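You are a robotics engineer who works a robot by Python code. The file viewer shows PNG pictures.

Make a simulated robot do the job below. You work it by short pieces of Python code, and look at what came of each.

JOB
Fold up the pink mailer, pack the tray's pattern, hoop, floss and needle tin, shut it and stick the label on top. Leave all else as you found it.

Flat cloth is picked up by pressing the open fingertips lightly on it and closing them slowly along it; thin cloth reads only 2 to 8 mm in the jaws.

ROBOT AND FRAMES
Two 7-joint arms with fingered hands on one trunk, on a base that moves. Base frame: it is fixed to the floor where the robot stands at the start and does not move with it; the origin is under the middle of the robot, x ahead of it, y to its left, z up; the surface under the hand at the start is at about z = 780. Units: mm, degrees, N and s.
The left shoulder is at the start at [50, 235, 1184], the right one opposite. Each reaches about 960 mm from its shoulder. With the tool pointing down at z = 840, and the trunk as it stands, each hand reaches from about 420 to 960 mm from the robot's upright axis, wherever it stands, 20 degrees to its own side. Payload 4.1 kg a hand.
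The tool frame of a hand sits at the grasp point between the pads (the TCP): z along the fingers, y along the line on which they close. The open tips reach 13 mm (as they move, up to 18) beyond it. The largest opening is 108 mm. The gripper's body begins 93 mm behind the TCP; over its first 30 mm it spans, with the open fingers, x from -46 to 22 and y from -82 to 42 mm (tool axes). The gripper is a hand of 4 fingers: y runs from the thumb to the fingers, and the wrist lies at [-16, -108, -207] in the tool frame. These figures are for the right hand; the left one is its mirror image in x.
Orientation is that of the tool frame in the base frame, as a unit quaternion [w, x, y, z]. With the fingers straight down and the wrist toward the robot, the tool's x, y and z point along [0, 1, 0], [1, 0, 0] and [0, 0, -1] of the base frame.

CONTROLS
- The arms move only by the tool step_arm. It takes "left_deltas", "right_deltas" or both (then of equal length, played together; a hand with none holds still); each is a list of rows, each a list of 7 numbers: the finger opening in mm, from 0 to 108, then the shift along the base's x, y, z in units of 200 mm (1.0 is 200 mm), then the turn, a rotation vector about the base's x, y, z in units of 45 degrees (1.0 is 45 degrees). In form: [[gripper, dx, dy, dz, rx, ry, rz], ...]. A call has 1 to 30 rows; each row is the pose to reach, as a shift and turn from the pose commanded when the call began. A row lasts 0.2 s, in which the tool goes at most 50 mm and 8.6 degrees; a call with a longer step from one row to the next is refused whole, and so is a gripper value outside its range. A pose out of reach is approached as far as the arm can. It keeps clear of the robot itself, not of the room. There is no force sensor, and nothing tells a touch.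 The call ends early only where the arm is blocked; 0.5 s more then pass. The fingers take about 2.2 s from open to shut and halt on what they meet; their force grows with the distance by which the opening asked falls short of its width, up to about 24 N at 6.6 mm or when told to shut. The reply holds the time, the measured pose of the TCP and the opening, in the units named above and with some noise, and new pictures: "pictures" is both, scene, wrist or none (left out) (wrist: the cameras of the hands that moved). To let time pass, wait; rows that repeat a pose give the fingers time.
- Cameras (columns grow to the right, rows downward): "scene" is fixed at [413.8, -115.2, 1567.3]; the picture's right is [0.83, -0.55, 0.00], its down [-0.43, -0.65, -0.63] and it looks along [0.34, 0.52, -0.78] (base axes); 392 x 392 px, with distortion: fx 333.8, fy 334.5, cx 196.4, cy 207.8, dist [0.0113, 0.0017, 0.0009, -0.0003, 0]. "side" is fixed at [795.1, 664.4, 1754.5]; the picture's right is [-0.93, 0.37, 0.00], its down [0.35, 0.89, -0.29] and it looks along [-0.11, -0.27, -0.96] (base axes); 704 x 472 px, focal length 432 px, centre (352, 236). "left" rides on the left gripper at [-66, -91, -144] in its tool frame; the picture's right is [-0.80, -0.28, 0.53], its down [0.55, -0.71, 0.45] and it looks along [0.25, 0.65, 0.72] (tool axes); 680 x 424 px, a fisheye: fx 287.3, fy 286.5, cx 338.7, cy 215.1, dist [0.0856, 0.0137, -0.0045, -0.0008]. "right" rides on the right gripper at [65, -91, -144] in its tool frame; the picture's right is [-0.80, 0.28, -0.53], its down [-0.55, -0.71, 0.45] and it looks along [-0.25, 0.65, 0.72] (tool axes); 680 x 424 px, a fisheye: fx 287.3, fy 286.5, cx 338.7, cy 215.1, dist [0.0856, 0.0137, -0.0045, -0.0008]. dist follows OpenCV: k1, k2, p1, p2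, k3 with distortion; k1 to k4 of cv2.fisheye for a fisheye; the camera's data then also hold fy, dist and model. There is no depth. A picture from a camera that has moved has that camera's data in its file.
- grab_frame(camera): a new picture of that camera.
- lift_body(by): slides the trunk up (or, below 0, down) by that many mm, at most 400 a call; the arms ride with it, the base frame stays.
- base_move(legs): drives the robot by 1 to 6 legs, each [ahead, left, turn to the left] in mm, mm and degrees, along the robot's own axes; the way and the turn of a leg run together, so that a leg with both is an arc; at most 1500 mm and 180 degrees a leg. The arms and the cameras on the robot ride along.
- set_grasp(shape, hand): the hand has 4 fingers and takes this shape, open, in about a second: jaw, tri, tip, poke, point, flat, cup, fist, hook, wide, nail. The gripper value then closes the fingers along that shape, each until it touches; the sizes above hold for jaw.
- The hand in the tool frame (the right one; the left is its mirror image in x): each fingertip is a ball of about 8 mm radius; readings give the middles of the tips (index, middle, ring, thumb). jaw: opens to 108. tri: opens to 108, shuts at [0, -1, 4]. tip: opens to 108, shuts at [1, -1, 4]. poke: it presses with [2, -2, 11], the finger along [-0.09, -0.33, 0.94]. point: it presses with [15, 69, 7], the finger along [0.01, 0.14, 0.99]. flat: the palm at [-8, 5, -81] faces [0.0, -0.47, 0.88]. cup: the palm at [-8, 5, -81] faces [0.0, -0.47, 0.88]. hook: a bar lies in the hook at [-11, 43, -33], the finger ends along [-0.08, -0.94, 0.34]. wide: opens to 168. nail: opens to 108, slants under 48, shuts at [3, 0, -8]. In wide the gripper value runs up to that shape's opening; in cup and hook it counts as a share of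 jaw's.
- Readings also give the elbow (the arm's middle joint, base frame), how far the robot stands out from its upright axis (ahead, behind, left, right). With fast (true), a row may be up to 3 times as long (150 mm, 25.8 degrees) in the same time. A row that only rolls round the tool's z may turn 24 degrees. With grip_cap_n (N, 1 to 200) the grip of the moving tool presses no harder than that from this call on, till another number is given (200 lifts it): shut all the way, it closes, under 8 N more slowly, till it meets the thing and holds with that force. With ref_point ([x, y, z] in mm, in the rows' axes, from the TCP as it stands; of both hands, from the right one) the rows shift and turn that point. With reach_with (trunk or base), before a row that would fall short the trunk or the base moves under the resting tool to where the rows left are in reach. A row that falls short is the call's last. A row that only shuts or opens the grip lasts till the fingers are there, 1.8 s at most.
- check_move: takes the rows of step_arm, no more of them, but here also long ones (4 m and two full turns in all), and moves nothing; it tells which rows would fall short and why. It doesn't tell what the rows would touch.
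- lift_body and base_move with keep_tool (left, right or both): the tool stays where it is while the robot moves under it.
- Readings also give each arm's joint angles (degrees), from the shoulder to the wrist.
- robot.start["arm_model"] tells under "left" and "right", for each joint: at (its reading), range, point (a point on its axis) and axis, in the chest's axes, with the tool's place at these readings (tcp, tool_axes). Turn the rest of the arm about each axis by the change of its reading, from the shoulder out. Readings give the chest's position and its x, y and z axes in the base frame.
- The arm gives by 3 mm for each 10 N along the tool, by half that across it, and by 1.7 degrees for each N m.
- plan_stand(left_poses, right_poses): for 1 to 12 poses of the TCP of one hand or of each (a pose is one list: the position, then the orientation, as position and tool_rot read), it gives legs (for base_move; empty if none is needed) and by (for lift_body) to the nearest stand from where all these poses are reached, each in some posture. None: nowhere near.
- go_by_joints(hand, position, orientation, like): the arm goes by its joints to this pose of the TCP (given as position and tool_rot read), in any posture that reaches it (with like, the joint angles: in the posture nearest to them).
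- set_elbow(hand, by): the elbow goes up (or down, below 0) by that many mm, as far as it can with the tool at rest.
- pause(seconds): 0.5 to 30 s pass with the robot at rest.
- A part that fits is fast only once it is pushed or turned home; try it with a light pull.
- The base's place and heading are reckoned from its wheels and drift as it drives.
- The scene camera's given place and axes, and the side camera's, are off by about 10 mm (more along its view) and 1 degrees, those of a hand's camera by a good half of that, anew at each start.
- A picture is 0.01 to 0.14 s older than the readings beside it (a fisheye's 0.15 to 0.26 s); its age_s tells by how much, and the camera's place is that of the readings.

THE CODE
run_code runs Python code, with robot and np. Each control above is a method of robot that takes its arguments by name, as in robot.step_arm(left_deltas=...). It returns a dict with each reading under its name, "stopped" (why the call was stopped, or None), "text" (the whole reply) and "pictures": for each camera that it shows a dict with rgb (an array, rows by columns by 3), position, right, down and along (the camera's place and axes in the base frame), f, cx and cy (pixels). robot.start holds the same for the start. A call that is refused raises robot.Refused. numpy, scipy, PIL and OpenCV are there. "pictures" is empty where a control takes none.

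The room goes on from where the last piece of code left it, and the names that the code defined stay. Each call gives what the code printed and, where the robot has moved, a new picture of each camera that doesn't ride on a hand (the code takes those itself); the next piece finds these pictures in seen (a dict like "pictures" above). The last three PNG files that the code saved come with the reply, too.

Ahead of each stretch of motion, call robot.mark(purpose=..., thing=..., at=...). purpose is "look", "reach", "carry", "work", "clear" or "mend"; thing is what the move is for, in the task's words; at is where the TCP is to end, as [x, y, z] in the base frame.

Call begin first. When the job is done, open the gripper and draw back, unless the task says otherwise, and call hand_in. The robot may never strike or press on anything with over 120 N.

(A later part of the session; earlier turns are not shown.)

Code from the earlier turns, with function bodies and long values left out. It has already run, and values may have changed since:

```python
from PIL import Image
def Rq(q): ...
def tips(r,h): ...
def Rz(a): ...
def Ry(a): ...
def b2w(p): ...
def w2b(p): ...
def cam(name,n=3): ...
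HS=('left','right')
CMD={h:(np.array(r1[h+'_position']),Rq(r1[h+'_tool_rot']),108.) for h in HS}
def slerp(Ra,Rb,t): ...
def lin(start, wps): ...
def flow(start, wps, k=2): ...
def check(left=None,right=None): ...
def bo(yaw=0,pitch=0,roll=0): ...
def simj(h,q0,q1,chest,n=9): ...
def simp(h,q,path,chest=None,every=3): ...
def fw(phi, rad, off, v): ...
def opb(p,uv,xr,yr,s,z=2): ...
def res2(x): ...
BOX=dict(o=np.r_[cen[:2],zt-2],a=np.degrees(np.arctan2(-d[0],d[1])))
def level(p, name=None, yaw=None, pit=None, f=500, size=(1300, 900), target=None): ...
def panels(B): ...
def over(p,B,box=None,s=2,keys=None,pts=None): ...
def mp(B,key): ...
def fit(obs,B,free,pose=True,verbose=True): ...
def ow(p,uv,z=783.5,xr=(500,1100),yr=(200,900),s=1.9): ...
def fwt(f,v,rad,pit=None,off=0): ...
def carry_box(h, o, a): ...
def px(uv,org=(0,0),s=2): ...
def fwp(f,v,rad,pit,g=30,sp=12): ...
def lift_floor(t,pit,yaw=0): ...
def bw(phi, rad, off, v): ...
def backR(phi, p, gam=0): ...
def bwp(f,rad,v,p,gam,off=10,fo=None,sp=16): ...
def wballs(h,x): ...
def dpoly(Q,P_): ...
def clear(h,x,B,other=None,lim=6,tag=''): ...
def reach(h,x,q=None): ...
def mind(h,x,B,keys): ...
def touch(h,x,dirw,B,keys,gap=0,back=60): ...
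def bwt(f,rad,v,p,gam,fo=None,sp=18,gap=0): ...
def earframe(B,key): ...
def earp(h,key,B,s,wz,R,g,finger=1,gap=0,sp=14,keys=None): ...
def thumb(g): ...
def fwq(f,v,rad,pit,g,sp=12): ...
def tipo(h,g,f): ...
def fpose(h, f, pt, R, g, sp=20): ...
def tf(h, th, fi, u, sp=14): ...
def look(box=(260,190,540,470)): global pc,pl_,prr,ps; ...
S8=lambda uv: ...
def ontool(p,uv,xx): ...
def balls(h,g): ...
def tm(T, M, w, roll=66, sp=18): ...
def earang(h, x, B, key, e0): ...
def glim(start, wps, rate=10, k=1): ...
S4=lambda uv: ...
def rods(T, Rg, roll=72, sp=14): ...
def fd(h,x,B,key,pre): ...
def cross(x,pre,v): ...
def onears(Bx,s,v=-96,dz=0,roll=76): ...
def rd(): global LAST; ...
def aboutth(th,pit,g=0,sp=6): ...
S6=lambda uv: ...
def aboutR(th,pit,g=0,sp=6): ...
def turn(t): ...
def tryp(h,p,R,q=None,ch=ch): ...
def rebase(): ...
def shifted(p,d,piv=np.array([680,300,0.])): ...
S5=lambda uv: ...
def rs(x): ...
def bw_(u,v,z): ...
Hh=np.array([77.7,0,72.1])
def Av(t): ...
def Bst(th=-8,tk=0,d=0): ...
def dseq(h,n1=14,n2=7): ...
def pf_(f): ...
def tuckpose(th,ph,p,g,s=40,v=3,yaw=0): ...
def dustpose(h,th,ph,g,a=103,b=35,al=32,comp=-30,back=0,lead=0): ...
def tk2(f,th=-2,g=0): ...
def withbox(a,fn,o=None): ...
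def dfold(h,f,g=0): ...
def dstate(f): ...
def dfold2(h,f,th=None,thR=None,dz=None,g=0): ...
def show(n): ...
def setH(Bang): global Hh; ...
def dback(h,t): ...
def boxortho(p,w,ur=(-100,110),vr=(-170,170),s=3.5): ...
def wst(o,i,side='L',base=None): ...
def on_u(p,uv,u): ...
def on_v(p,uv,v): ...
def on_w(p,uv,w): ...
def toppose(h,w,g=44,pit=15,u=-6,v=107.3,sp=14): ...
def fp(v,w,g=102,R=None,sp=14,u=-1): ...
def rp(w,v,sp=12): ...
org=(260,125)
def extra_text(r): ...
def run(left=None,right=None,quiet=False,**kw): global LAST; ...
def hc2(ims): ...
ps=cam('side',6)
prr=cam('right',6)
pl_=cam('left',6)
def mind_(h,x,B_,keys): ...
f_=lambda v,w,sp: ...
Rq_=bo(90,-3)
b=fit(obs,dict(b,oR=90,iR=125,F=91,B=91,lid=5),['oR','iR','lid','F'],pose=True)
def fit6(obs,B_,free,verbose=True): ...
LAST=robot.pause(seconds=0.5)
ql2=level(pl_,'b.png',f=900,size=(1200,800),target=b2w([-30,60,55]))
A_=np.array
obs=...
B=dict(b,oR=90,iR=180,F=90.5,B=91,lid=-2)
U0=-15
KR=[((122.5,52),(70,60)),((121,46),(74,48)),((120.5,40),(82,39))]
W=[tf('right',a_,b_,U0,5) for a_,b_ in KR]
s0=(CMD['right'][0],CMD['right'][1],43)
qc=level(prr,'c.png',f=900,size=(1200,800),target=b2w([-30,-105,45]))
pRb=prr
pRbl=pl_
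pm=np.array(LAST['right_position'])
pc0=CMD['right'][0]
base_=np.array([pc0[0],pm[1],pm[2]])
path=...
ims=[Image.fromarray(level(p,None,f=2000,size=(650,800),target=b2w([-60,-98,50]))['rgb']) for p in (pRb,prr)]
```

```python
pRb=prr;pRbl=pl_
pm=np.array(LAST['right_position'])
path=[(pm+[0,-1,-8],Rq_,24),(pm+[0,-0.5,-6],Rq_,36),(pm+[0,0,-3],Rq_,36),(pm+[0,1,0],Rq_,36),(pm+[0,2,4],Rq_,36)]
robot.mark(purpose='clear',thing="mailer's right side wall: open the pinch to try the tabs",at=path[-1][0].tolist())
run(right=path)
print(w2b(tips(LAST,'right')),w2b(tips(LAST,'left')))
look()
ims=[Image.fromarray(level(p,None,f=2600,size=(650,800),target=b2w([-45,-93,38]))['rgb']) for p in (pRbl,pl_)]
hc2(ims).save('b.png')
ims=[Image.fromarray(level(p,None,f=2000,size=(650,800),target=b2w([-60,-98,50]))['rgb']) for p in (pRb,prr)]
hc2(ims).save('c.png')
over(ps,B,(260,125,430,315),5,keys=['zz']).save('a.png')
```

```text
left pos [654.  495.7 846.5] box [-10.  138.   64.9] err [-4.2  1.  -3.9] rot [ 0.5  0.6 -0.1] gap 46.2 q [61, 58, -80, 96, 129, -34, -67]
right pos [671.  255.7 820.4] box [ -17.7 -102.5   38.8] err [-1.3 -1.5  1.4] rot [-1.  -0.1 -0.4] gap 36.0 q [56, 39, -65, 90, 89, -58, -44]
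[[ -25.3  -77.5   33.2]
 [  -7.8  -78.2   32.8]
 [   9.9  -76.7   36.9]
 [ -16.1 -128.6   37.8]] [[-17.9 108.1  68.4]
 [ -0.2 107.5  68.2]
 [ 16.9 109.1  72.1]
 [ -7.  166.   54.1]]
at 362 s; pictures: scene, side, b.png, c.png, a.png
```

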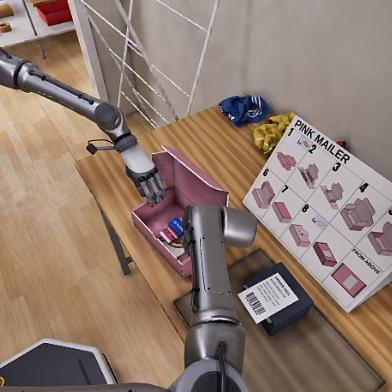

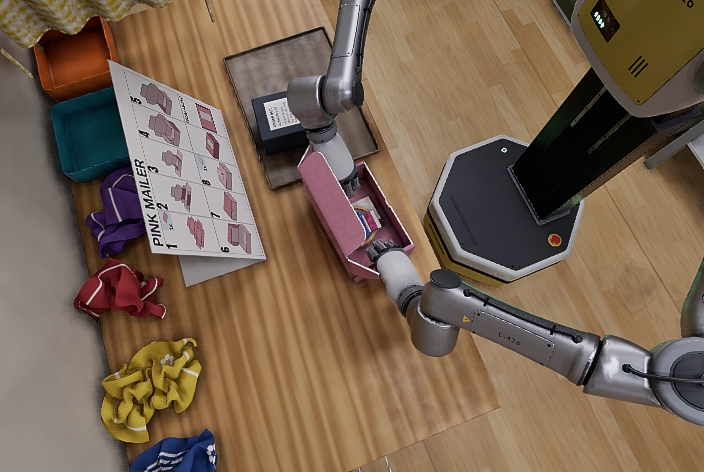

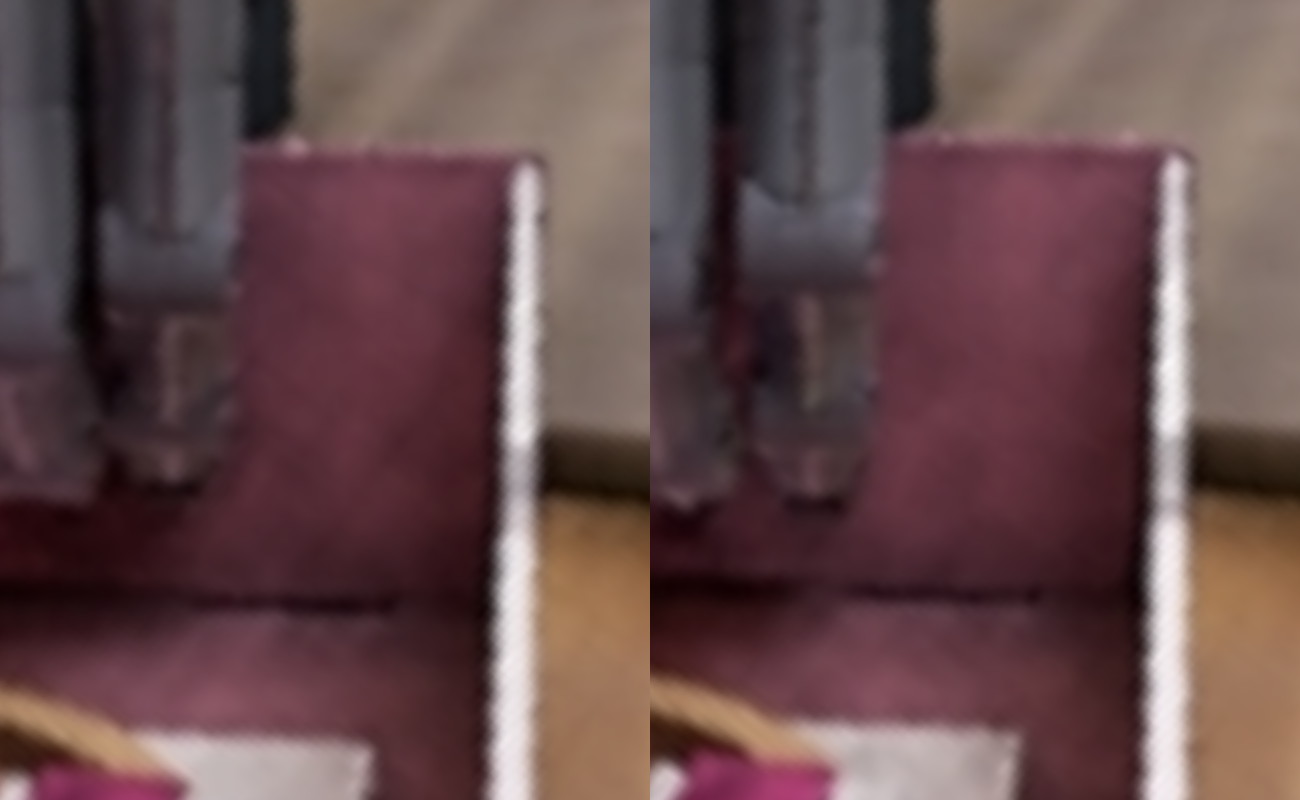

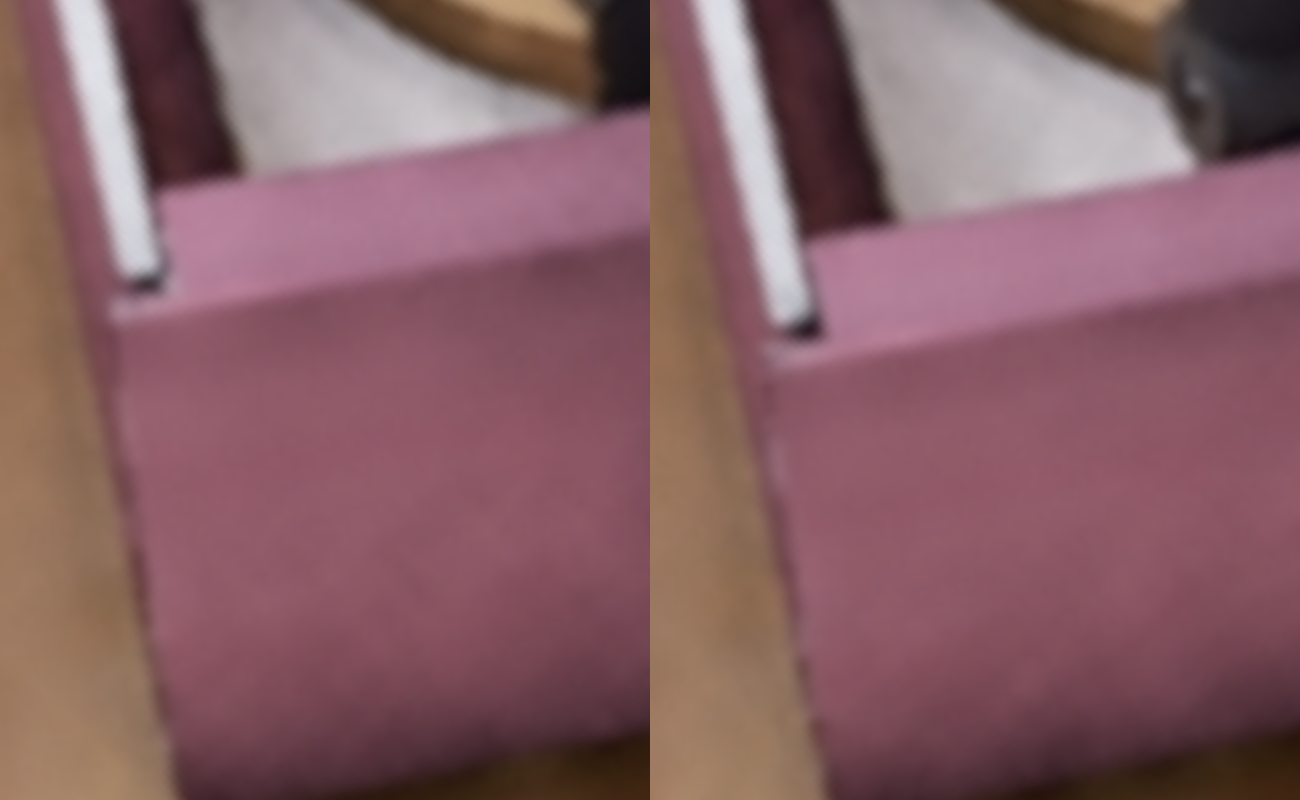

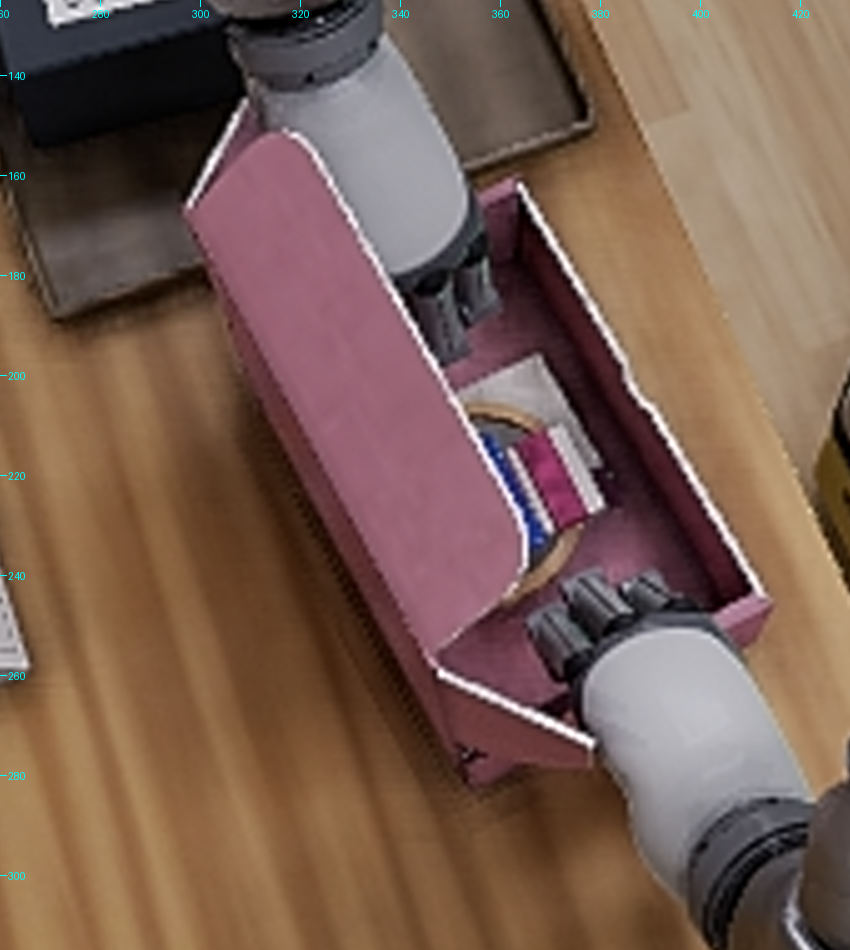

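```python
ps=cam('side',6)
qc=level(prr,'c.png',f=900,size=(1200,800),target=b2w([-30,-95,45]))
ql2=level(pl_,'b.png',f=900,size=(1200,800),target=b2w([-30,70,55]))
```

```text
at 362 s; pictures: c.png, b.png
```

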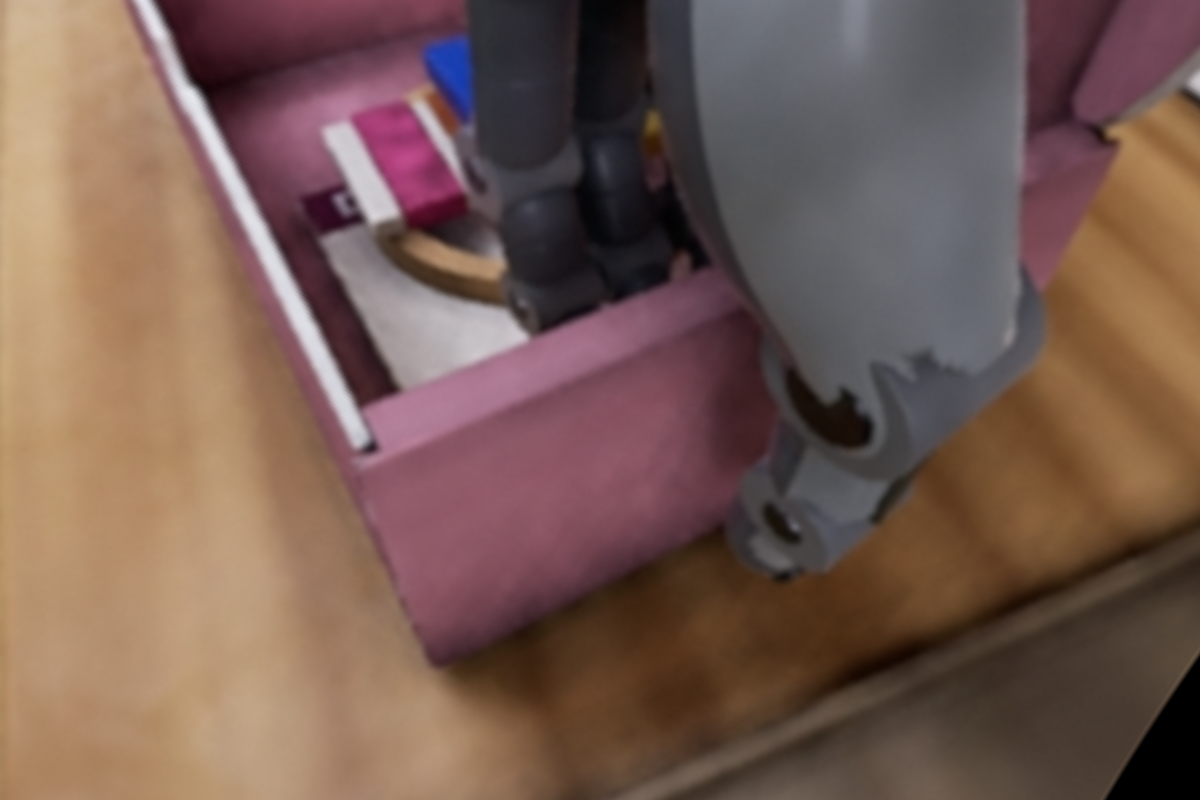

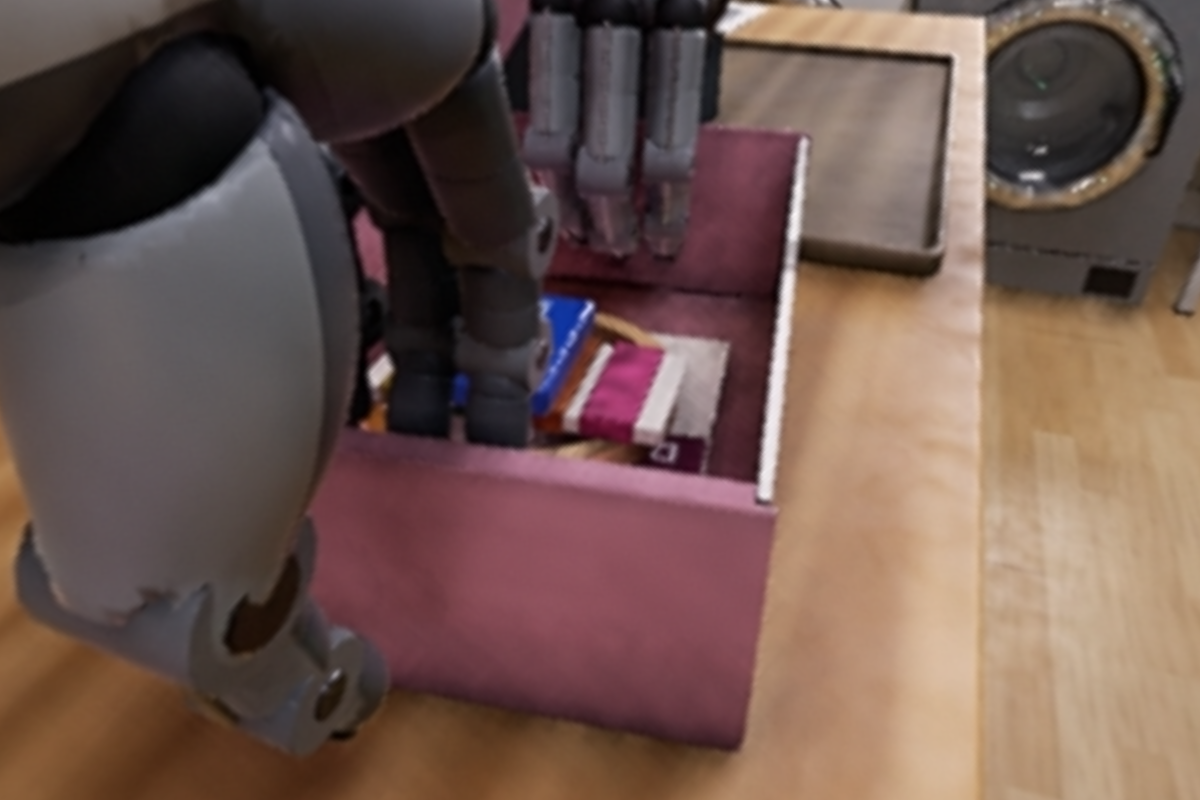

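```python
obs=[(ps,('F',1),px((518,183),org,5)),(ps,('F',2),px((765,595),org,5)),(ps,('lid',1),px((187,208),org,5)),(ps,('lid',2),px((436,664),org,5)),
     (qc,('oR',1),A_([358,464.])),(qc,('oR',0),A_([438,666.])),(qc,('F',1),A_([364,444.])),(qc,('oR',2),A_([1118,146.])),(ps,('oL',1),px((771,603),org,5)),(ps,('oL',3),px((474,787),org,5)),
     (ql2,('oL',1),A_([776,511.])),(ql2,('oL',0),A_([741,749.])),(ql2,('F',2),A_([764,499.])),(ql2,('F',1),A_([803,140.]))]
x6=fit6(obs,B,['oR','oL','lid','F'])
B=fit(obs,B,['lid','F'])
print(w2b(tips(LAST,'right')),w2b(tips(LAST,'left')))
for uv,w_ in [((756,484),74.4),((776,513),73.2)]: print(on_w(ql2,A_(uv,float),w_))
for uv,w_ in [((362,408),74.4),((358,467),73.2)]: print(on_w(qc,A_(uv,float),w_))
```

```text
x y yaw dz roll pitch [675.8 369.    6.3  -0.7  -0.1   0.2] {'oR': np.float64(87.3), 'oL': np.float64(88.8), 'lid': np.float64(-4.2), 'F': np.float64(91.2)} 
res [-0.2 -0.6 -0.4  0.5 -0.7 -1.7  0.1  0.3  1.8  0.7 -0.7 -2.2  0.5 -0.6 -1.6  0.2  0.3 -0.7 -1.3 -0.1 -0.1  0.7  0.5 -0.3  0.8  1.1  0.3 -0.6]
{'o': array([675.8, 369. , 781.6]), 'a': np.float64(6.201951527223808)} {'F': 91.4, 'B': 91.0, 'eFL': 90.0, 'eFR': 85.8, 'eBL': 90.0, 'lid': -4.5, 'oL': 90.0, 'iL': 180.0, 'eBR': 84.2, 'oR': 90.0, 'iR': 180.0, 'tuck': 51.0, 'dL': 48.0, 'dR': 48.0} 
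res [-0.2 -0.8 -0.5  0.4 -0.8 -2.4 -0.1 -0.2  0.2 -1.9 -0.9 -2.4  0.4 -0.8 -4.4 -2.5 -0.3 -2.3 -1.4 -0.3  0.2 -0.8  0.4 -0.6  0.7  0.6  0.4 -0.9]
[[ -24.4  -87.1   33.2]
 [  -6.9  -87.9   32.8]
 [  10.8  -86.4   36.9]
 [ -15.5 -138.2   37.8]] [[-16.1  98.5  68.4]
 [  1.6  97.8  68.2]
 [ 18.7  99.3  72.1]
 [ -4.9 156.3  54.1]]
[-69.7 110.6  74.4]
[-73.9 116.8  73.2]
[ -71.1 -109.    74.4]
[ -75.1 -117.5   73.2]
at 362 s; pictures: none, as the robot has not moved
```

```python
CMD['left']=(np.array(LAST['left_position'])-[-1,0.3,1],Rq(LAST['left_tool_rot']),44)
CMD['right']=(np.array(LAST['right_position'])-[-1,-0.3,1],Rq(LAST['right_tool_rot']),36)
B.update(oL=89,oR=87.5)
U=-14
La=[toppose('left',82,v=97,u=U,sp=5),toppose('left',89,v=104,u=U,sp=4),toppose('left',88,v=112.5,u=U,sp=4)]
pL_=flow(CMD['left'],La,1)
xa=toppose('right',92,v=98,u=U,sp=20);xb=toppose('right',88,v=112.5,u=U,sp=9)
xm=(CMD['right'][0]+np.array([0,-4,30.]),slerp(Rq_,xa[1],0.3),38,18)
pR_=glim(CMD['right'],[xm,xa,xb],10,1)
n=max(len(pL_),len(pR_));print(len(pL_),len(pR_))
def stretch(start,path,n):
    # resample a path to n rows
    P_=[start]+list(path);out=[]
    for t in np.linspace(0,len(path),n+1)[1:]:
        i=min(int(np.floor(t)),len(path)-1);f=t-i;a_,b_=P_[i],P_[i+1]
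        out.append((a_[0]*(1-f)+b_[0]*f,slerp(a_[1],b_[1],f),a_[2]*(1-f)+b_[2]*f))
    return out
pL_=stretch(CMD['left'],pL_,n);pR_=stretch(CMD['right'],pR_,n)
for h,pp_ in(('left',pL_),('right',pR_)):
    for i,x in enumerate(pp_): clear(h,x,B,None,lim=3,tag='%s %d %s'%(h,i,np.round(w2b(x[0]+x[1]@tipo(h,x[2],'m')))))
pL_+=lin(pL_[-1],[toppose('left',81,v=112.5,u=U,sp=4),toppose('left',72,v=112.5,u=U,sp=3.1)])
pR_+=lin(pR_[-1],[toppose('right',81,v=112.5,u=U,sp=4),toppose('right',72,v=112.5,u=U,sp=3.1)])
check(left=pL_,right=pR_)
```

```text
10 6
left 0 [ 1. 98. 71.] dL:palm -8; iL:itip 2
left 1 [-1. 98. 75.] dL:palm -6; iL:itip 3
left 2 [-3. 97. 78.] dL:palm -4
left 3 [-4. 98. 82.] dL:palm -2
left 4 [-5. 99. 84.] dL:palm -1
left 5 [ -5. 102.  87.] dL:palm -0
left 6 [ -5. 104.  88.] dL:palm 0
left 7 [ -5. 107.  89.] dL:palm -0
left 8 [ -5. 110.  88.] dL:palm -1
left 9 [ -5. 113.  88.] dL:palm -1
right 0 [ -6. -88.  42.] dR:palm 1
right 1 [ -6. -89.  51.] dR:palm 1
right 2 [ -6. -90.  61.] dR:palm 1
right 3 [ -6. -92.  70.] dR:palm 1
right 4 [ -5. -94.  78.] dR:palm 0
right 5 [ -5. -96.  85.] dR:palm 0
right 6 [  -5. -100.   89.] dR:palm -0
right 7 [  -5. -104.   90.] dR:palm 0
right 8 [  -4. -108.   89.] dR:palm -0
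right 9 [  -4. -112.   88.] dR:palm -1
15 rows: every row is in reach
left fingertips at the last pose, as now bent (base frame): [[641.0, 476.0, 856.0], [659.0, 478.0, 856.0], [676.0, 481.0, 860.0], [646.0, 535.0, 842.0]]
right fingertips at the last pose, as now bent (base frame): [[664.0, 251.0, 854.0], [682.0, 253.0, 854.0], [700.0, 255.0, 859.0], [680.0, 203.0, 842.0]]
at 362 s; pictures: scene, side
```

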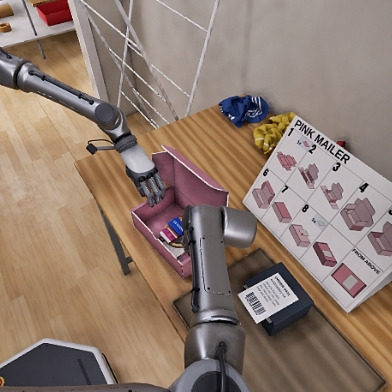

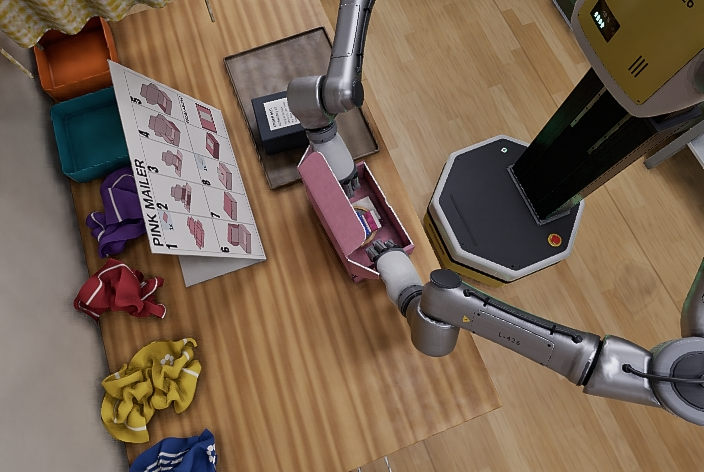

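```python
U=-22
La=[toppose('left',80,v=97,u=U+3,sp=7),toppose('left',89,v=104,u=U,sp=6),toppose('left',88,v=112.5,u=U,sp=6)]
pL_=flow(CMD['left'],La,1)
xa=toppose('right',92,v=98,u=U,sp=20);xb=toppose('right',88,v=112.5,u=U,sp=9)
xm=(CMD['right'][0]+np.array([-3,-4,30.]),slerp(Rq_,xa[1],0.3),38,18)
pR_=glim(CMD['right'],[xm,xa,xb],10,1)
n=max(len(pL_),len(pR_))
pL_=stretch(CMD['left'],pL_,n);pR_=stretch(CMD['right'],pR_,n)
pL_+=lin(pL_[-1],[toppose('left',81,v=112.5,u=U,sp=4),toppose('left',72,v=112.5,u=U,sp=3.1)])
pR_+=lin(pR_[-1],[toppose('right',81,v=112.5,u=U,sp=4),toppose('right',72,v=112.5,u=U,sp=3.1)])
robot.mark(purpose='work',thing="mailer's side walls: press both tops home",at=pR_[-1][0].tolist())
run(left=pL_,right=pR_)
print(w2b(tips(LAST,'right')),w2b(tips(LAST,'left')))
look()
qc=level(prr,'c.png',f=900,size=(1200,800),target=b2w([-20,-40,55]))
ql2=level(pl_,'b.png',f=900,size=(1200,800),target=b2w([-20,40,55]))
over(ps,B,(260,125,430,315),5,keys=['zz']).save('a.png')
```

```text
left pos [638.4 506.  857.4] box [-22.4 140.2  75.8] err [ 0.3 -1.5  7.5] rot [-0.4 -0.4  0.3] gap 46.4 q [60, 62, -79, 100, 130, -32, -68]
right pos [668.6 225.7 858.6] box [ -22.6 -141.7   77. ] err [-0.2  0.1  8.7] rot [ 1.3 -0.4 -0. ] gap 45.8 q [48, 44, -51, 88, 110, -60, -65]
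[[ -31.1 -110.8   81.3]
 [ -13.1 -112.3   82.5]
 [   4.5 -113.1   86.1]
 [ -20.7 -169.    66.3]] [[-30.1 110.4  79.7]
 [-12.  109.6  80.9]
 [  4.5 111.7  83.9]
 [-19.5 168.1  64.6]]
at 364 s; pictures: scene, side, c.png, b.png, a.png
```

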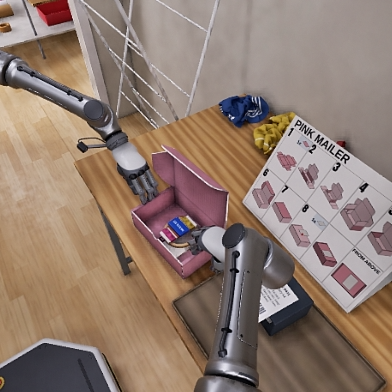

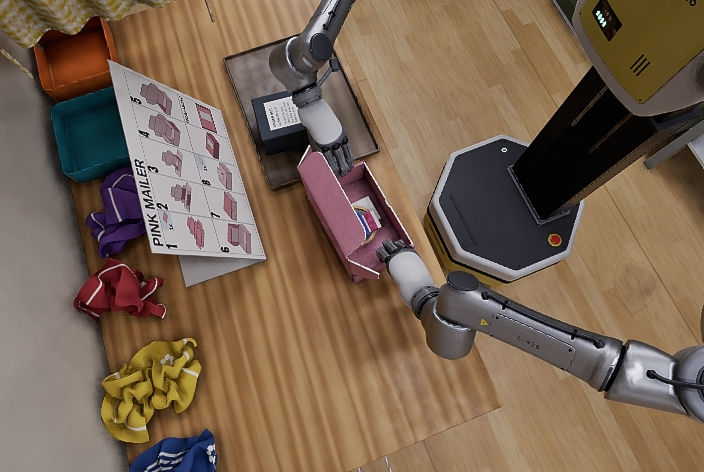

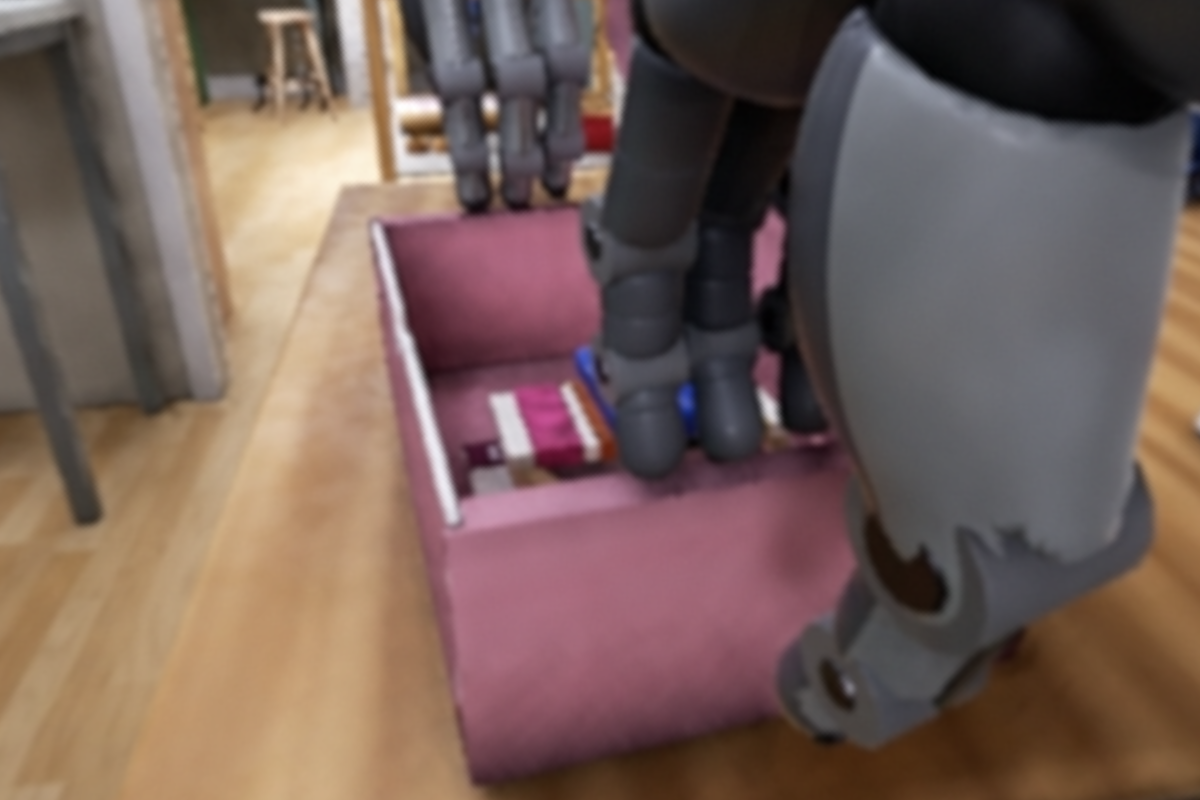

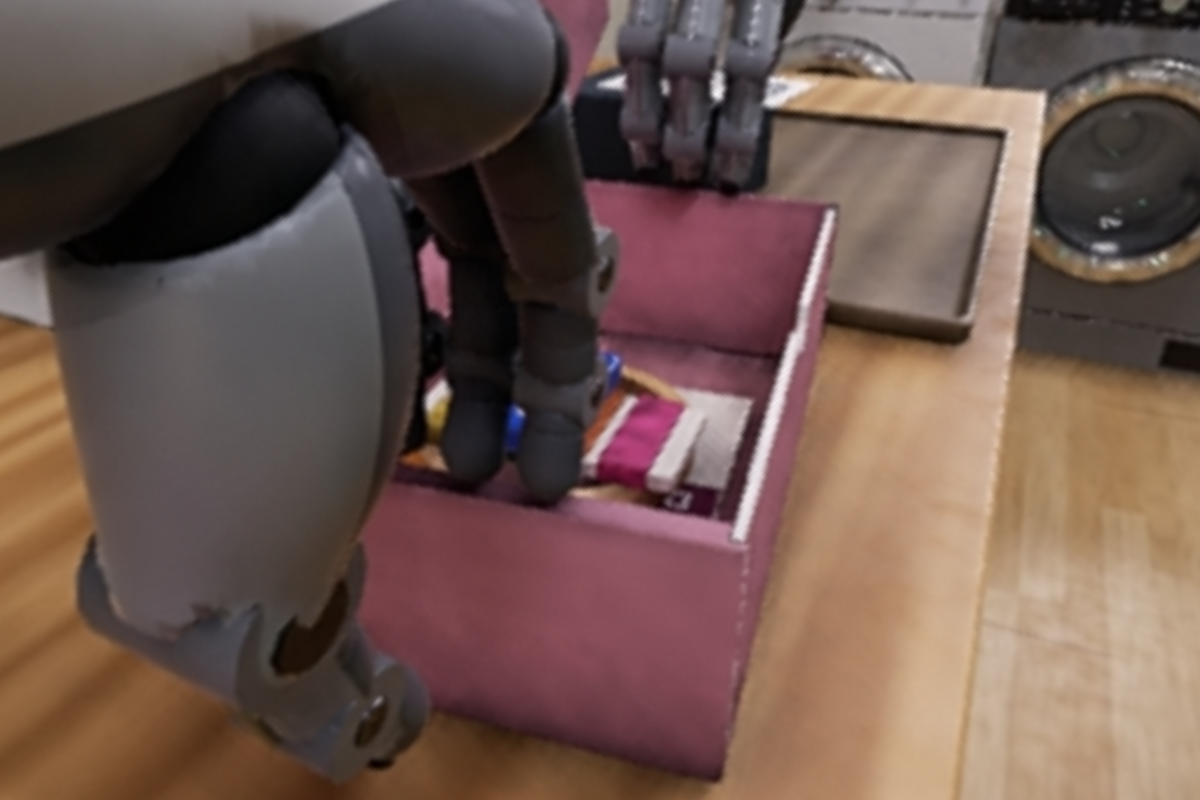

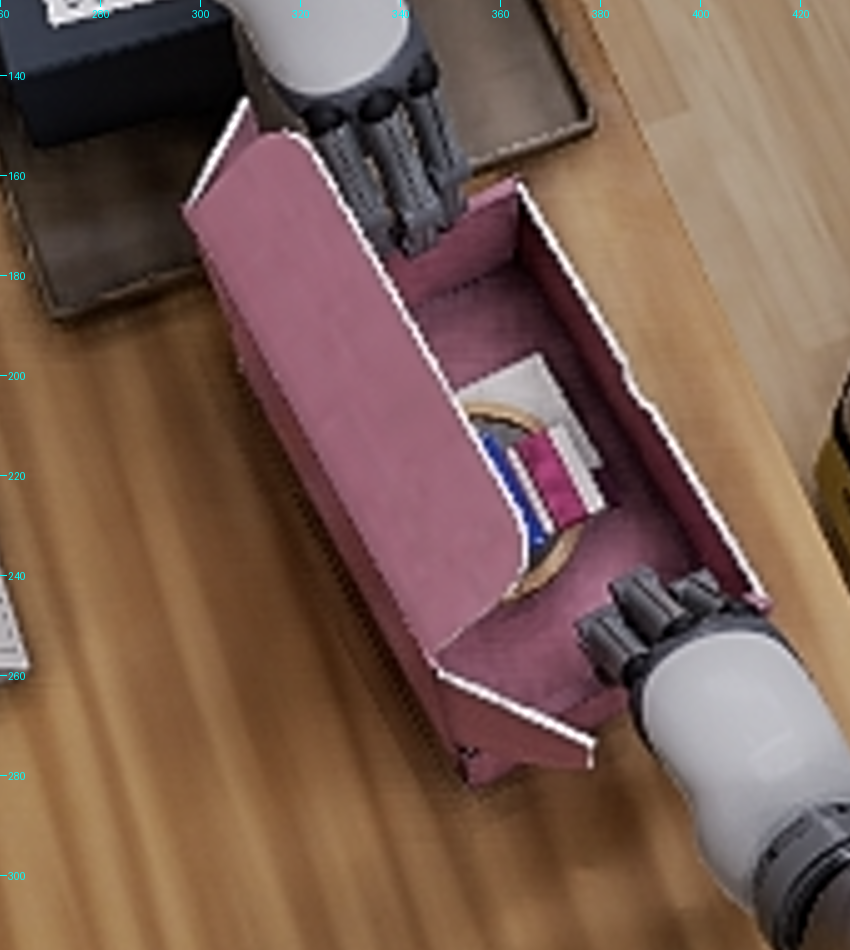

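```python
obs=[(ps,('F',1),px((518,183),org,5)),(ps,('F',2),px((765,597),org,5)),(ps,('lid',1),px((186,209),org,5)),(ps,('lid',2),px((435,664),org,5)),
     (ps,('dL',4),px((594,743),org,5)),(ps,('dL',3),px((591,766),org,5)),(ps,('dR',4),px((246,100),org,5)),(ps,('oL',3),px((474,787),org,5)),(ps,('B',2),px((463,757),org,5))]
B=fit(obs,B,['lid','dL','dR','B'],pose=False)
over(ps,B,(260,125,430,315),5,keys=['F','B','lid','dL','dR','tuck']).save('a.png')
setH(B['B']);TH0=B['lid']+B['B']-90;print(Hh,TH0)
def Bs(th,d=None,tk=None):
    b=dict(B);b['lid']=th+90-B['B']
    if d is not None: b['dL']=b['dR']=d
    if tk is not None: b['tuck']=tk
    return b
def flp(h,th,ph,d,s=105,off=0,yaw=70,pit=35,g=44,sp=10):
    sg=1 if h=='left' else -1
    M=Ry(-th)@Rz(sg*ph)
    p=Hh+np.array([0,sg*104.5,0])+M@np.array([8.5+off,sg*d,s])
    return fpose(h,'i',p,bo(-sg*yaw,pit),g,sp)
for th,ph,d,off in [(TH0,48,46,8),(TH0,48,46,0),(-2,70,42,0),(0,98,38,0),(20,98,38,0),(40,98,38,0),(57,98,38,0)]:
    for h in HS:
        x=flp(h,th,ph,d,off=off);clear(h,x,Bs(th,ph),None,lim=8,tag='%s %s %s'%(h,(round(th),ph),np.round(w2b(x[0]+x[1]@tipo(h,44,'i')))))
```

```text
{'o': array([675.8, 369. , 781.6]), 'a': np.float64(6.201951527223808)} {'F': 91.4, 'B': 87.6, 'eFL': 90.0, 'eFR': 85.8, 'eBL': 90.0, 'lid': 0.4, 'oL': 89.0, 'iL': 180.0, 'eBR': 84.2, 'oR': 87.5, 'iR': 180.0, 'tuck': 51.0, 'dL': 39.5, 'dR': 45.6} 
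res [-0.2 -0.8 -0.5 -0.5 -0.8 -2.6 -0.2  0.  -0.3 -0.2 -0.1  0.   0.2 -1.  -1.4 -0.3 -0.7 -1. ]
[76.9  0.  72.1] -1.9828717250004217
left (-2, 48) [ 57. 148. 178.] dL:itip 7
right (-2, 48) [  57. -148.  178.] dR:itip 7
left (-2, 48) [ 52. 142. 178.] dL:itip -1
right (-2, 48) [  52. -142.  178.] dR:itip -1
left (-2, 70) [ 44. 127. 178.] dL:itip -1
right (-2, 70) [  44. -127.  178.] dR:itip -1
left (0, 98) [ 38. 108. 177.] lid:r2 8; dL:itip -1
right (0, 98) [  38. -108.  177.] lid:r2 8; dR:itip -1
left (20, 98) [  5. 108. 158.] lid:m1 4; tuck:m1 7; dL:itip -1
right (20, 98) [   5. -108.  158.] lid:m1 4; tuck:m1 7; dR:itip -1
left (40, 98) [-20. 108. 128.] lid:m1 1; dL:m2 -1
right (40, 98) [ -20. -108.  128.] lid:m1 1; dR:m2 -1
left (57, 98) [-32. 108.  97.] lid:m1 -0; dL:i2 -1
right (57, 98) [ -32. -108.   97.] lid:m1 -0; dR:i2 -1
at 364 s; pictures: a.png
```

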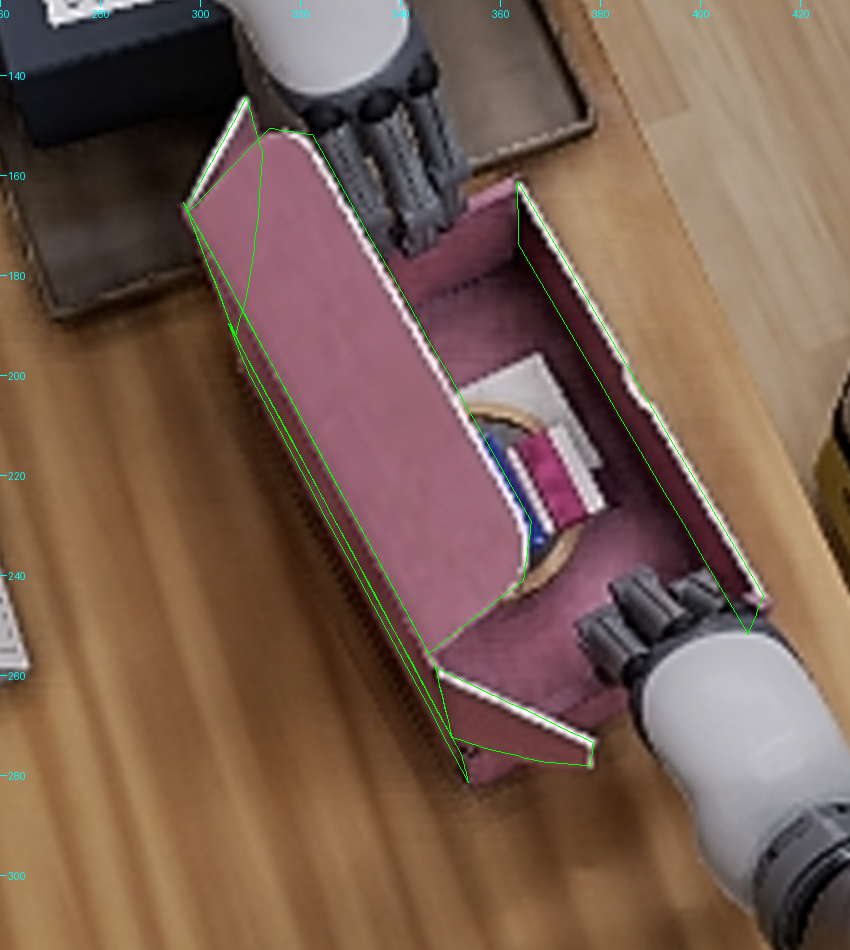

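```python
B['lid']+=B['B']-89;B['B']=89;setH(89);TH0=-2
for g in (44,60,80):
    o,nm=balls('left',g);print(g,[np.round(o[k][:3]).tolist() for k in (0,3,6,9)],[np.round(o[k][:3]).tolist() for k in (10,13,16,19)])
for yaw,pit,g in [(70,45,60),(65,45,60),(65,50,50),(60,45,60),(65,40,70),(65,55,44)]:
    print(yaw,pit,g)
    for th in (0,30,57):
        x=flp('right',th,98,38,yaw=yaw,pit=pit,g=g);Q,r,nm=wballs('right',x);Qb=w2b(Q);P_=panels(Bs(th,98));out=[]
        for k in ('lid','dR','tuck','oR'):
            d=dpoly(Qb,P_[k])-r-1.2
            if k=='dR': d[nm.index('itip')]=99
            out.append('%s:%s %.0f'%(k,nm[d.argmin()],d.min()))
        dd=np.linalg.norm(np.maximum(np.maximum(np.array([665,0,780])-Q,Q-np.array([820,130,863])),0),axis=1)-r
        print('   ',th,out,'disp',nm[dd.argmin()],round(dd.min()),'low',round((Qb[:,2]-r).min()))
```

```text
44 [[-9.0, 29.0, -85.0], [-9.0, 43.0, -41.0], [-9.0, 38.0, -13.0], [-9.0, 29.0, 4.0]] [[10.0, 32.0, -80.0], [10.0, 55.0, -40.0], [10.0, 44.0, -12.0], [10.0, 29.0, 4.0]]
60 [[-9.0, 29.0, -85.0], [-9.0, 46.0, -42.0], [-9.0, 44.0, -14.0], [-9.0, 37.0, 4.0]] [[10.0, 32.0, -80.0], [10.0, 59.0, -42.0], [10.0, 50.0, -13.0], [10.0, 37.0, 4.0]]
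80 [[-9.0, 29.0, -85.0], [-9.0, 46.0, -41.0], [-9.0, 49.0, -14.0], [-9.0, 47.0, 4.0]] [[10.0, 32.0, -80.0], [10.0, 61.0, -43.0], [10.0, 57.0, -14.0], [10.0, 47.0, 4.0]]
70 45 60
    0 ['lid:rtip 9', 'dR:i2 2', 'tuck:m1 20', 'oR:ttip 59'] disp t1 68 low 117
    30 ['lid:m2 9', 'dR:i2 1', 'tuck:m1 19', 'oR:ttip 39'] disp t1 39 low 83
    57 ['lid:m2 7', 'dR:i2 1', 'tuck:i1 24', 'oR:mtip 15'] disp wrist 20 low 36
65 45 60
    0 ['lid:rtip 12', 'dR:i2 2', 'tuck:m1 21', 'oR:ttip 59'] disp t1 68 low 117
    30 ['lid:m2 10', 'dR:i2 1', 'tuck:m1 20', 'oR:ttip 38'] disp t1 41 low 83
    57 ['lid:m2 9', 'dR:i2 1', 'tuck:i1 23', 'oR:mtip 15'] disp wrist 35 low 36
65 50 50
    0 ['lid:rtip 13', 'dR:i2 2', 'tuck:m1 23', 'oR:ttip 55'] disp wrist 66 low 120
    30 ['lid:m2 11', 'dR:i2 1', 'tuck:m1 21', 'oR:ttip 30'] disp t1 43 low 86
    57 ['lid:m2 9', 'dR:i2 1', 'tuck:i1 24', 'oR:mtip 15'] disp wrist 23 low 39
60 45 60
    0 ['lid:rtip 16', 'dR:i2 2', 'tuck:m1 23', 'oR:ttip 58'] disp t1 70 low 117
    30 ['lid:m2 12', 'dR:i2 1', 'tuck:m1 21', 'oR:ttip 37'] disp t1 45 low 83
    57 ['lid:m2 10', 'dR:i2 1', 'tuck:i1 22', 'oR:mtip 15'] disp t1 44 low 36
65 40 70
    0 ['lid:rtip 12', 'dR:i2 2', 'tuck:m1 21', 'oR:ttip 65'] disp t2 65 low 116
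    30 ['lid:m2 10', 'dR:i2 1', 'tuck:m1 20', 'oR:ttip 48'] disp t1 40 low 82
    57 ['lid:m1 9', 'dR:i2 1', 'tuck:i1 24', 'oR:mtip 15'] disp t1 34 low 35
65 55 44
    0 ['lid:rtip 13', 'dR:i2 2', 'tuck:m1 25', 'oR:ttip 52'] disp wrist 46 low 121
    30 ['lid:m2 12', 'dR:i2 2', 'tuck:m1 24', 'oR:ttip 25'] disp wrist 26 low 88
    57 ['lid:m2 11', 'dR:i2 1', 'tuck:i1 26', 'oR:mtip 15'] disp wrist 15 low 41
at 364 s; pictures: none, as the robot has not moved
```

```python
KW=dict(yaw=60,pit=42,g=60)
PH0={'left':40,'right':45}
AP={};FD={};TL_={}
for h in HS:
    sg=1 if h=='left' else -1
    R_=bo(-sg*60,42);c0=CMD[h]
    w1=(c0[0]+np.array([-3,sg*3,20.]),slerp(c0[1],R_,0.1),48,12)
    w2=fpose(h,'i',[-5,sg*160,140],slerp(c0[1],R_,0.8),60,26)
    w3=fpose(h,'i',[44,sg*172,174],R_,60,26)
    w4=flp(h,TH0,PH0[h],50,off=6,sp=14,**KW)
    AP[h]=glim(c0,[w1,w2,w3,w4],10,1)
    FD[h]=[flp(h,np.interp(t,[0,1],[TH0,1]),PH0[h]+(98-PH0[h])*t,50-8*t,**KW)[:3] for t in np.linspace(0,1,9)]
    TL_[h]=[flp(h,t,98,42,**KW)[:3] for t in np.linspace(1,57,13)[1:]]
n=max(len(AP[h]) for h in HS)
for h in HS:
    AP[h]=stretch(CMD[h],AP[h],n)
    for i,x in enumerate(AP[h]): clear(h,x,B,None,lim=9,tag='%s %d %s'%(h,i,np.round(w2b(x[0]+x[1]@tipo(h,x[2],'i')))))
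    simp(h,np.array(LAST[h+'_joint angles']),AP[h]+FD[h]+TL_[h],every=5)
check(left=AP['left']+FD['left']+TL_['left'],right=AP['right']+FD['right']+TL_['right'])
```

```text
left 0 [-32. 113.  83.] eFL:itip 7; oL:mtip 1; iL:itip 1
left 1 [-31. 116.  93.] 
left 2 [-26. 124. 105.] 
left 3 [-19. 136. 117.] 
left 4 [-12. 147. 128.] dL:r2 8
left 5 [ -2. 158. 141.] 
left 6 [ 11. 164. 151.] 
left 7 [ 28. 168. 163.] 
left 8 [ 42. 169. 172.] dL:itip 7
left 9 [ 51. 162. 176.] dL:itip 6
left 10 [ 58. 152. 178.] dL:itip 5
0 [55, 62, -72, 100, 124, -34, -64] e0.000 mg 40 elbow [ 383.5  854.4 1181.7]
5 [20, 61, -33, 108, 117, -26, -60] e0.000 mg 36 elbow [ 253.6  892.2 1083.6]
10 [19, 49, -20, 104, 103, -33, -49] e0.000 mg 40 elbow [ 262.9  848.  1024.5]
15 [16, 46, -18, 109, 92, -33, -41] e0.000 mg 35 elbow [ 247.8  833.2 1000.3]
20 [14, 43, -19, 112, 85, -33, -37] e0.000 mg 32 elbow [240.7 819.5 983.9]
25 [8, 41, -19, 115, 83, -32, -40] e0.000 mg 29 elbow [204.7 816.1 968.6]
30 [4, 39, -19, 113, 86, -31, -47] e0.000 mg 31 elbow [180.3 805.5 954.2]
31 [4, 38, -19, 113, 87, -31, -49] e0.000 mg 31 elbow [177.3 802.1 951.1]
right 0 [ -32. -113.   83.] eFR:itip 7; oR:mtip 2; iR:itip 0
right 1 [ -32. -116.   93.] 
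right 2 [ -26. -124.  105.] 
right 3 [ -19. -135.  117.] dR:r1 8
right 4 [ -12. -147.  128.] dR:r2 7
right 5 [  -2. -158.  141.] 
right 6 [  11. -164.  151.] 
right 7 [  28. -168.  163.] 
right 8 [  41. -168.  172.] 
right 9 [  49. -161.  176.] 
right 10 [  54. -150.  178.] dR:itip 6
0 [46, 44, -49, 88, 108, -60, -63] e0.000 mg 55 elbow [ 406.5 -113.3 1084.2]
5 [27, 43, -25, 95, 108, -49, -60] e0.000 mg 49 elbow [ 315.3 -143.  1017. ]
10 [29, 34, -15, 91, 100, -52, -56] e0.000 mg 53 elbow [335.  -93.3 990.1]
15 [25, 31, -14, 97, 94, -52, -51] e0.000 mg 47 elbow [318.  -79.6 969.2]
20 [23, 29, -14, 100, 89, -52, -49] e0.000 mg 44 elbow [306.6 -69.7 956.3]
25 [17, 29, -14, 104, 89, -51, -51] e0.000 mg 40 elbow [269.3 -73.  939. ]
30 [13, 27, -14, 103, 90, -51, -57] e0.000 mg 41 elbow [243.4 -66.9 925.5]
31 [13, 27, -14, 102, 90, -51, -58] e0.000 mg 42 elbow [240.2 -64.5 923.3]
32 rows: every row is in reach
left fingertips at the last pose, as now bent (base frame): [[626.0, 475.0, 873.0], [641.0, 485.0, 874.0], [653.0, 498.0, 876.0], [608.0, 518.0, 833.0]]
right fingertips at the last pose, as now bent (base frame): [[649.0, 254.0, 872.0], [665.0, 246.0, 873.0], [681.0, 237.0, 875.0], [640.0, 209.0, 833.0]]
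at 364 s; pictures: scene, side
```

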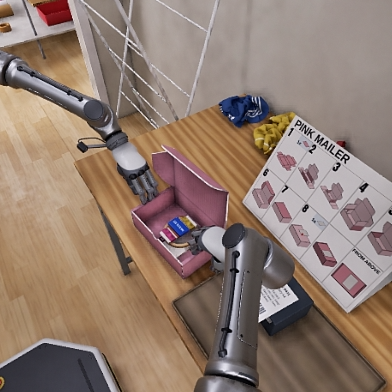

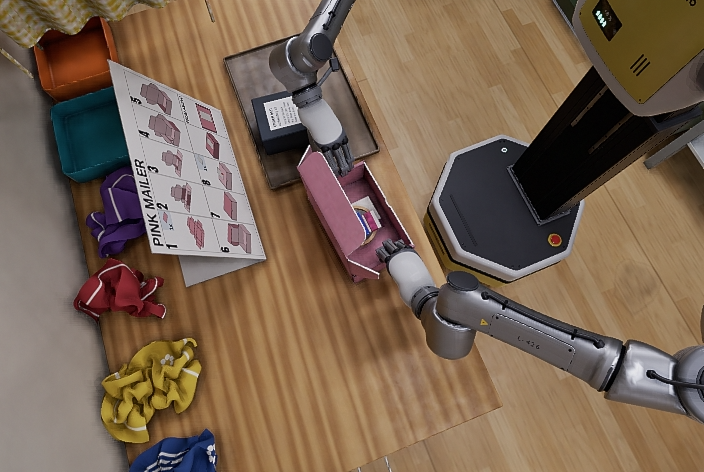

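```python
robot.mark(purpose='reach',thing="mailer's dust flaps",at=AP['right'][-1][0].tolist())
ok=run(left=AP['left'],right=AP['right'])
pS0=cam('side');pR0=cam('right',2);pL0_=cam('left',2)
print(w2b(tips(LAST,'right')),w2b(tips(LAST,'left')))
over(pS0,B,(260,125,430,315),5,keys=['F','lid','dL','dR']).save('a.png')
qc=level(pR0,'c.png',f=600,size=(1200,800),target=b2w([20,-80,120]))
ql2=level(pL0_,'b.png',f=600,size=(1200,800),target=b2w([20,80,120]))
```

```text
left pos [706.4 554.6 938. ] box [ 50.5 181.2 156.4] err [ 0.  -1.6  0.3] rot [-0.  0. -0.] gap 59.3 q [31, 65, -42, 102, 138, -17, -72]
right pos [739.7 195.8 938.6] box [  44.8 -179.1  157. ] err [-1.9  1.5  0.8] rot [ 0.1 -0.3  0.2] gap 59.2 q [35, 47, -33, 92, 120, -37, -64]
[[  52.1 -148.3  178.1]
 [  67.7 -157.5  179.1]
 [  83.  -168.7  182.6]
 [  35.3 -203.9  129.4]] [[ 58.7 150.4 177.4]
 [ 74.6 160.1 178.9]
 [ 88.6 169.9 182.3]
 [ 40.9 205.5 128.4]]
at 368 s; pictures: scene, side, a.png, c.png, b.png
```

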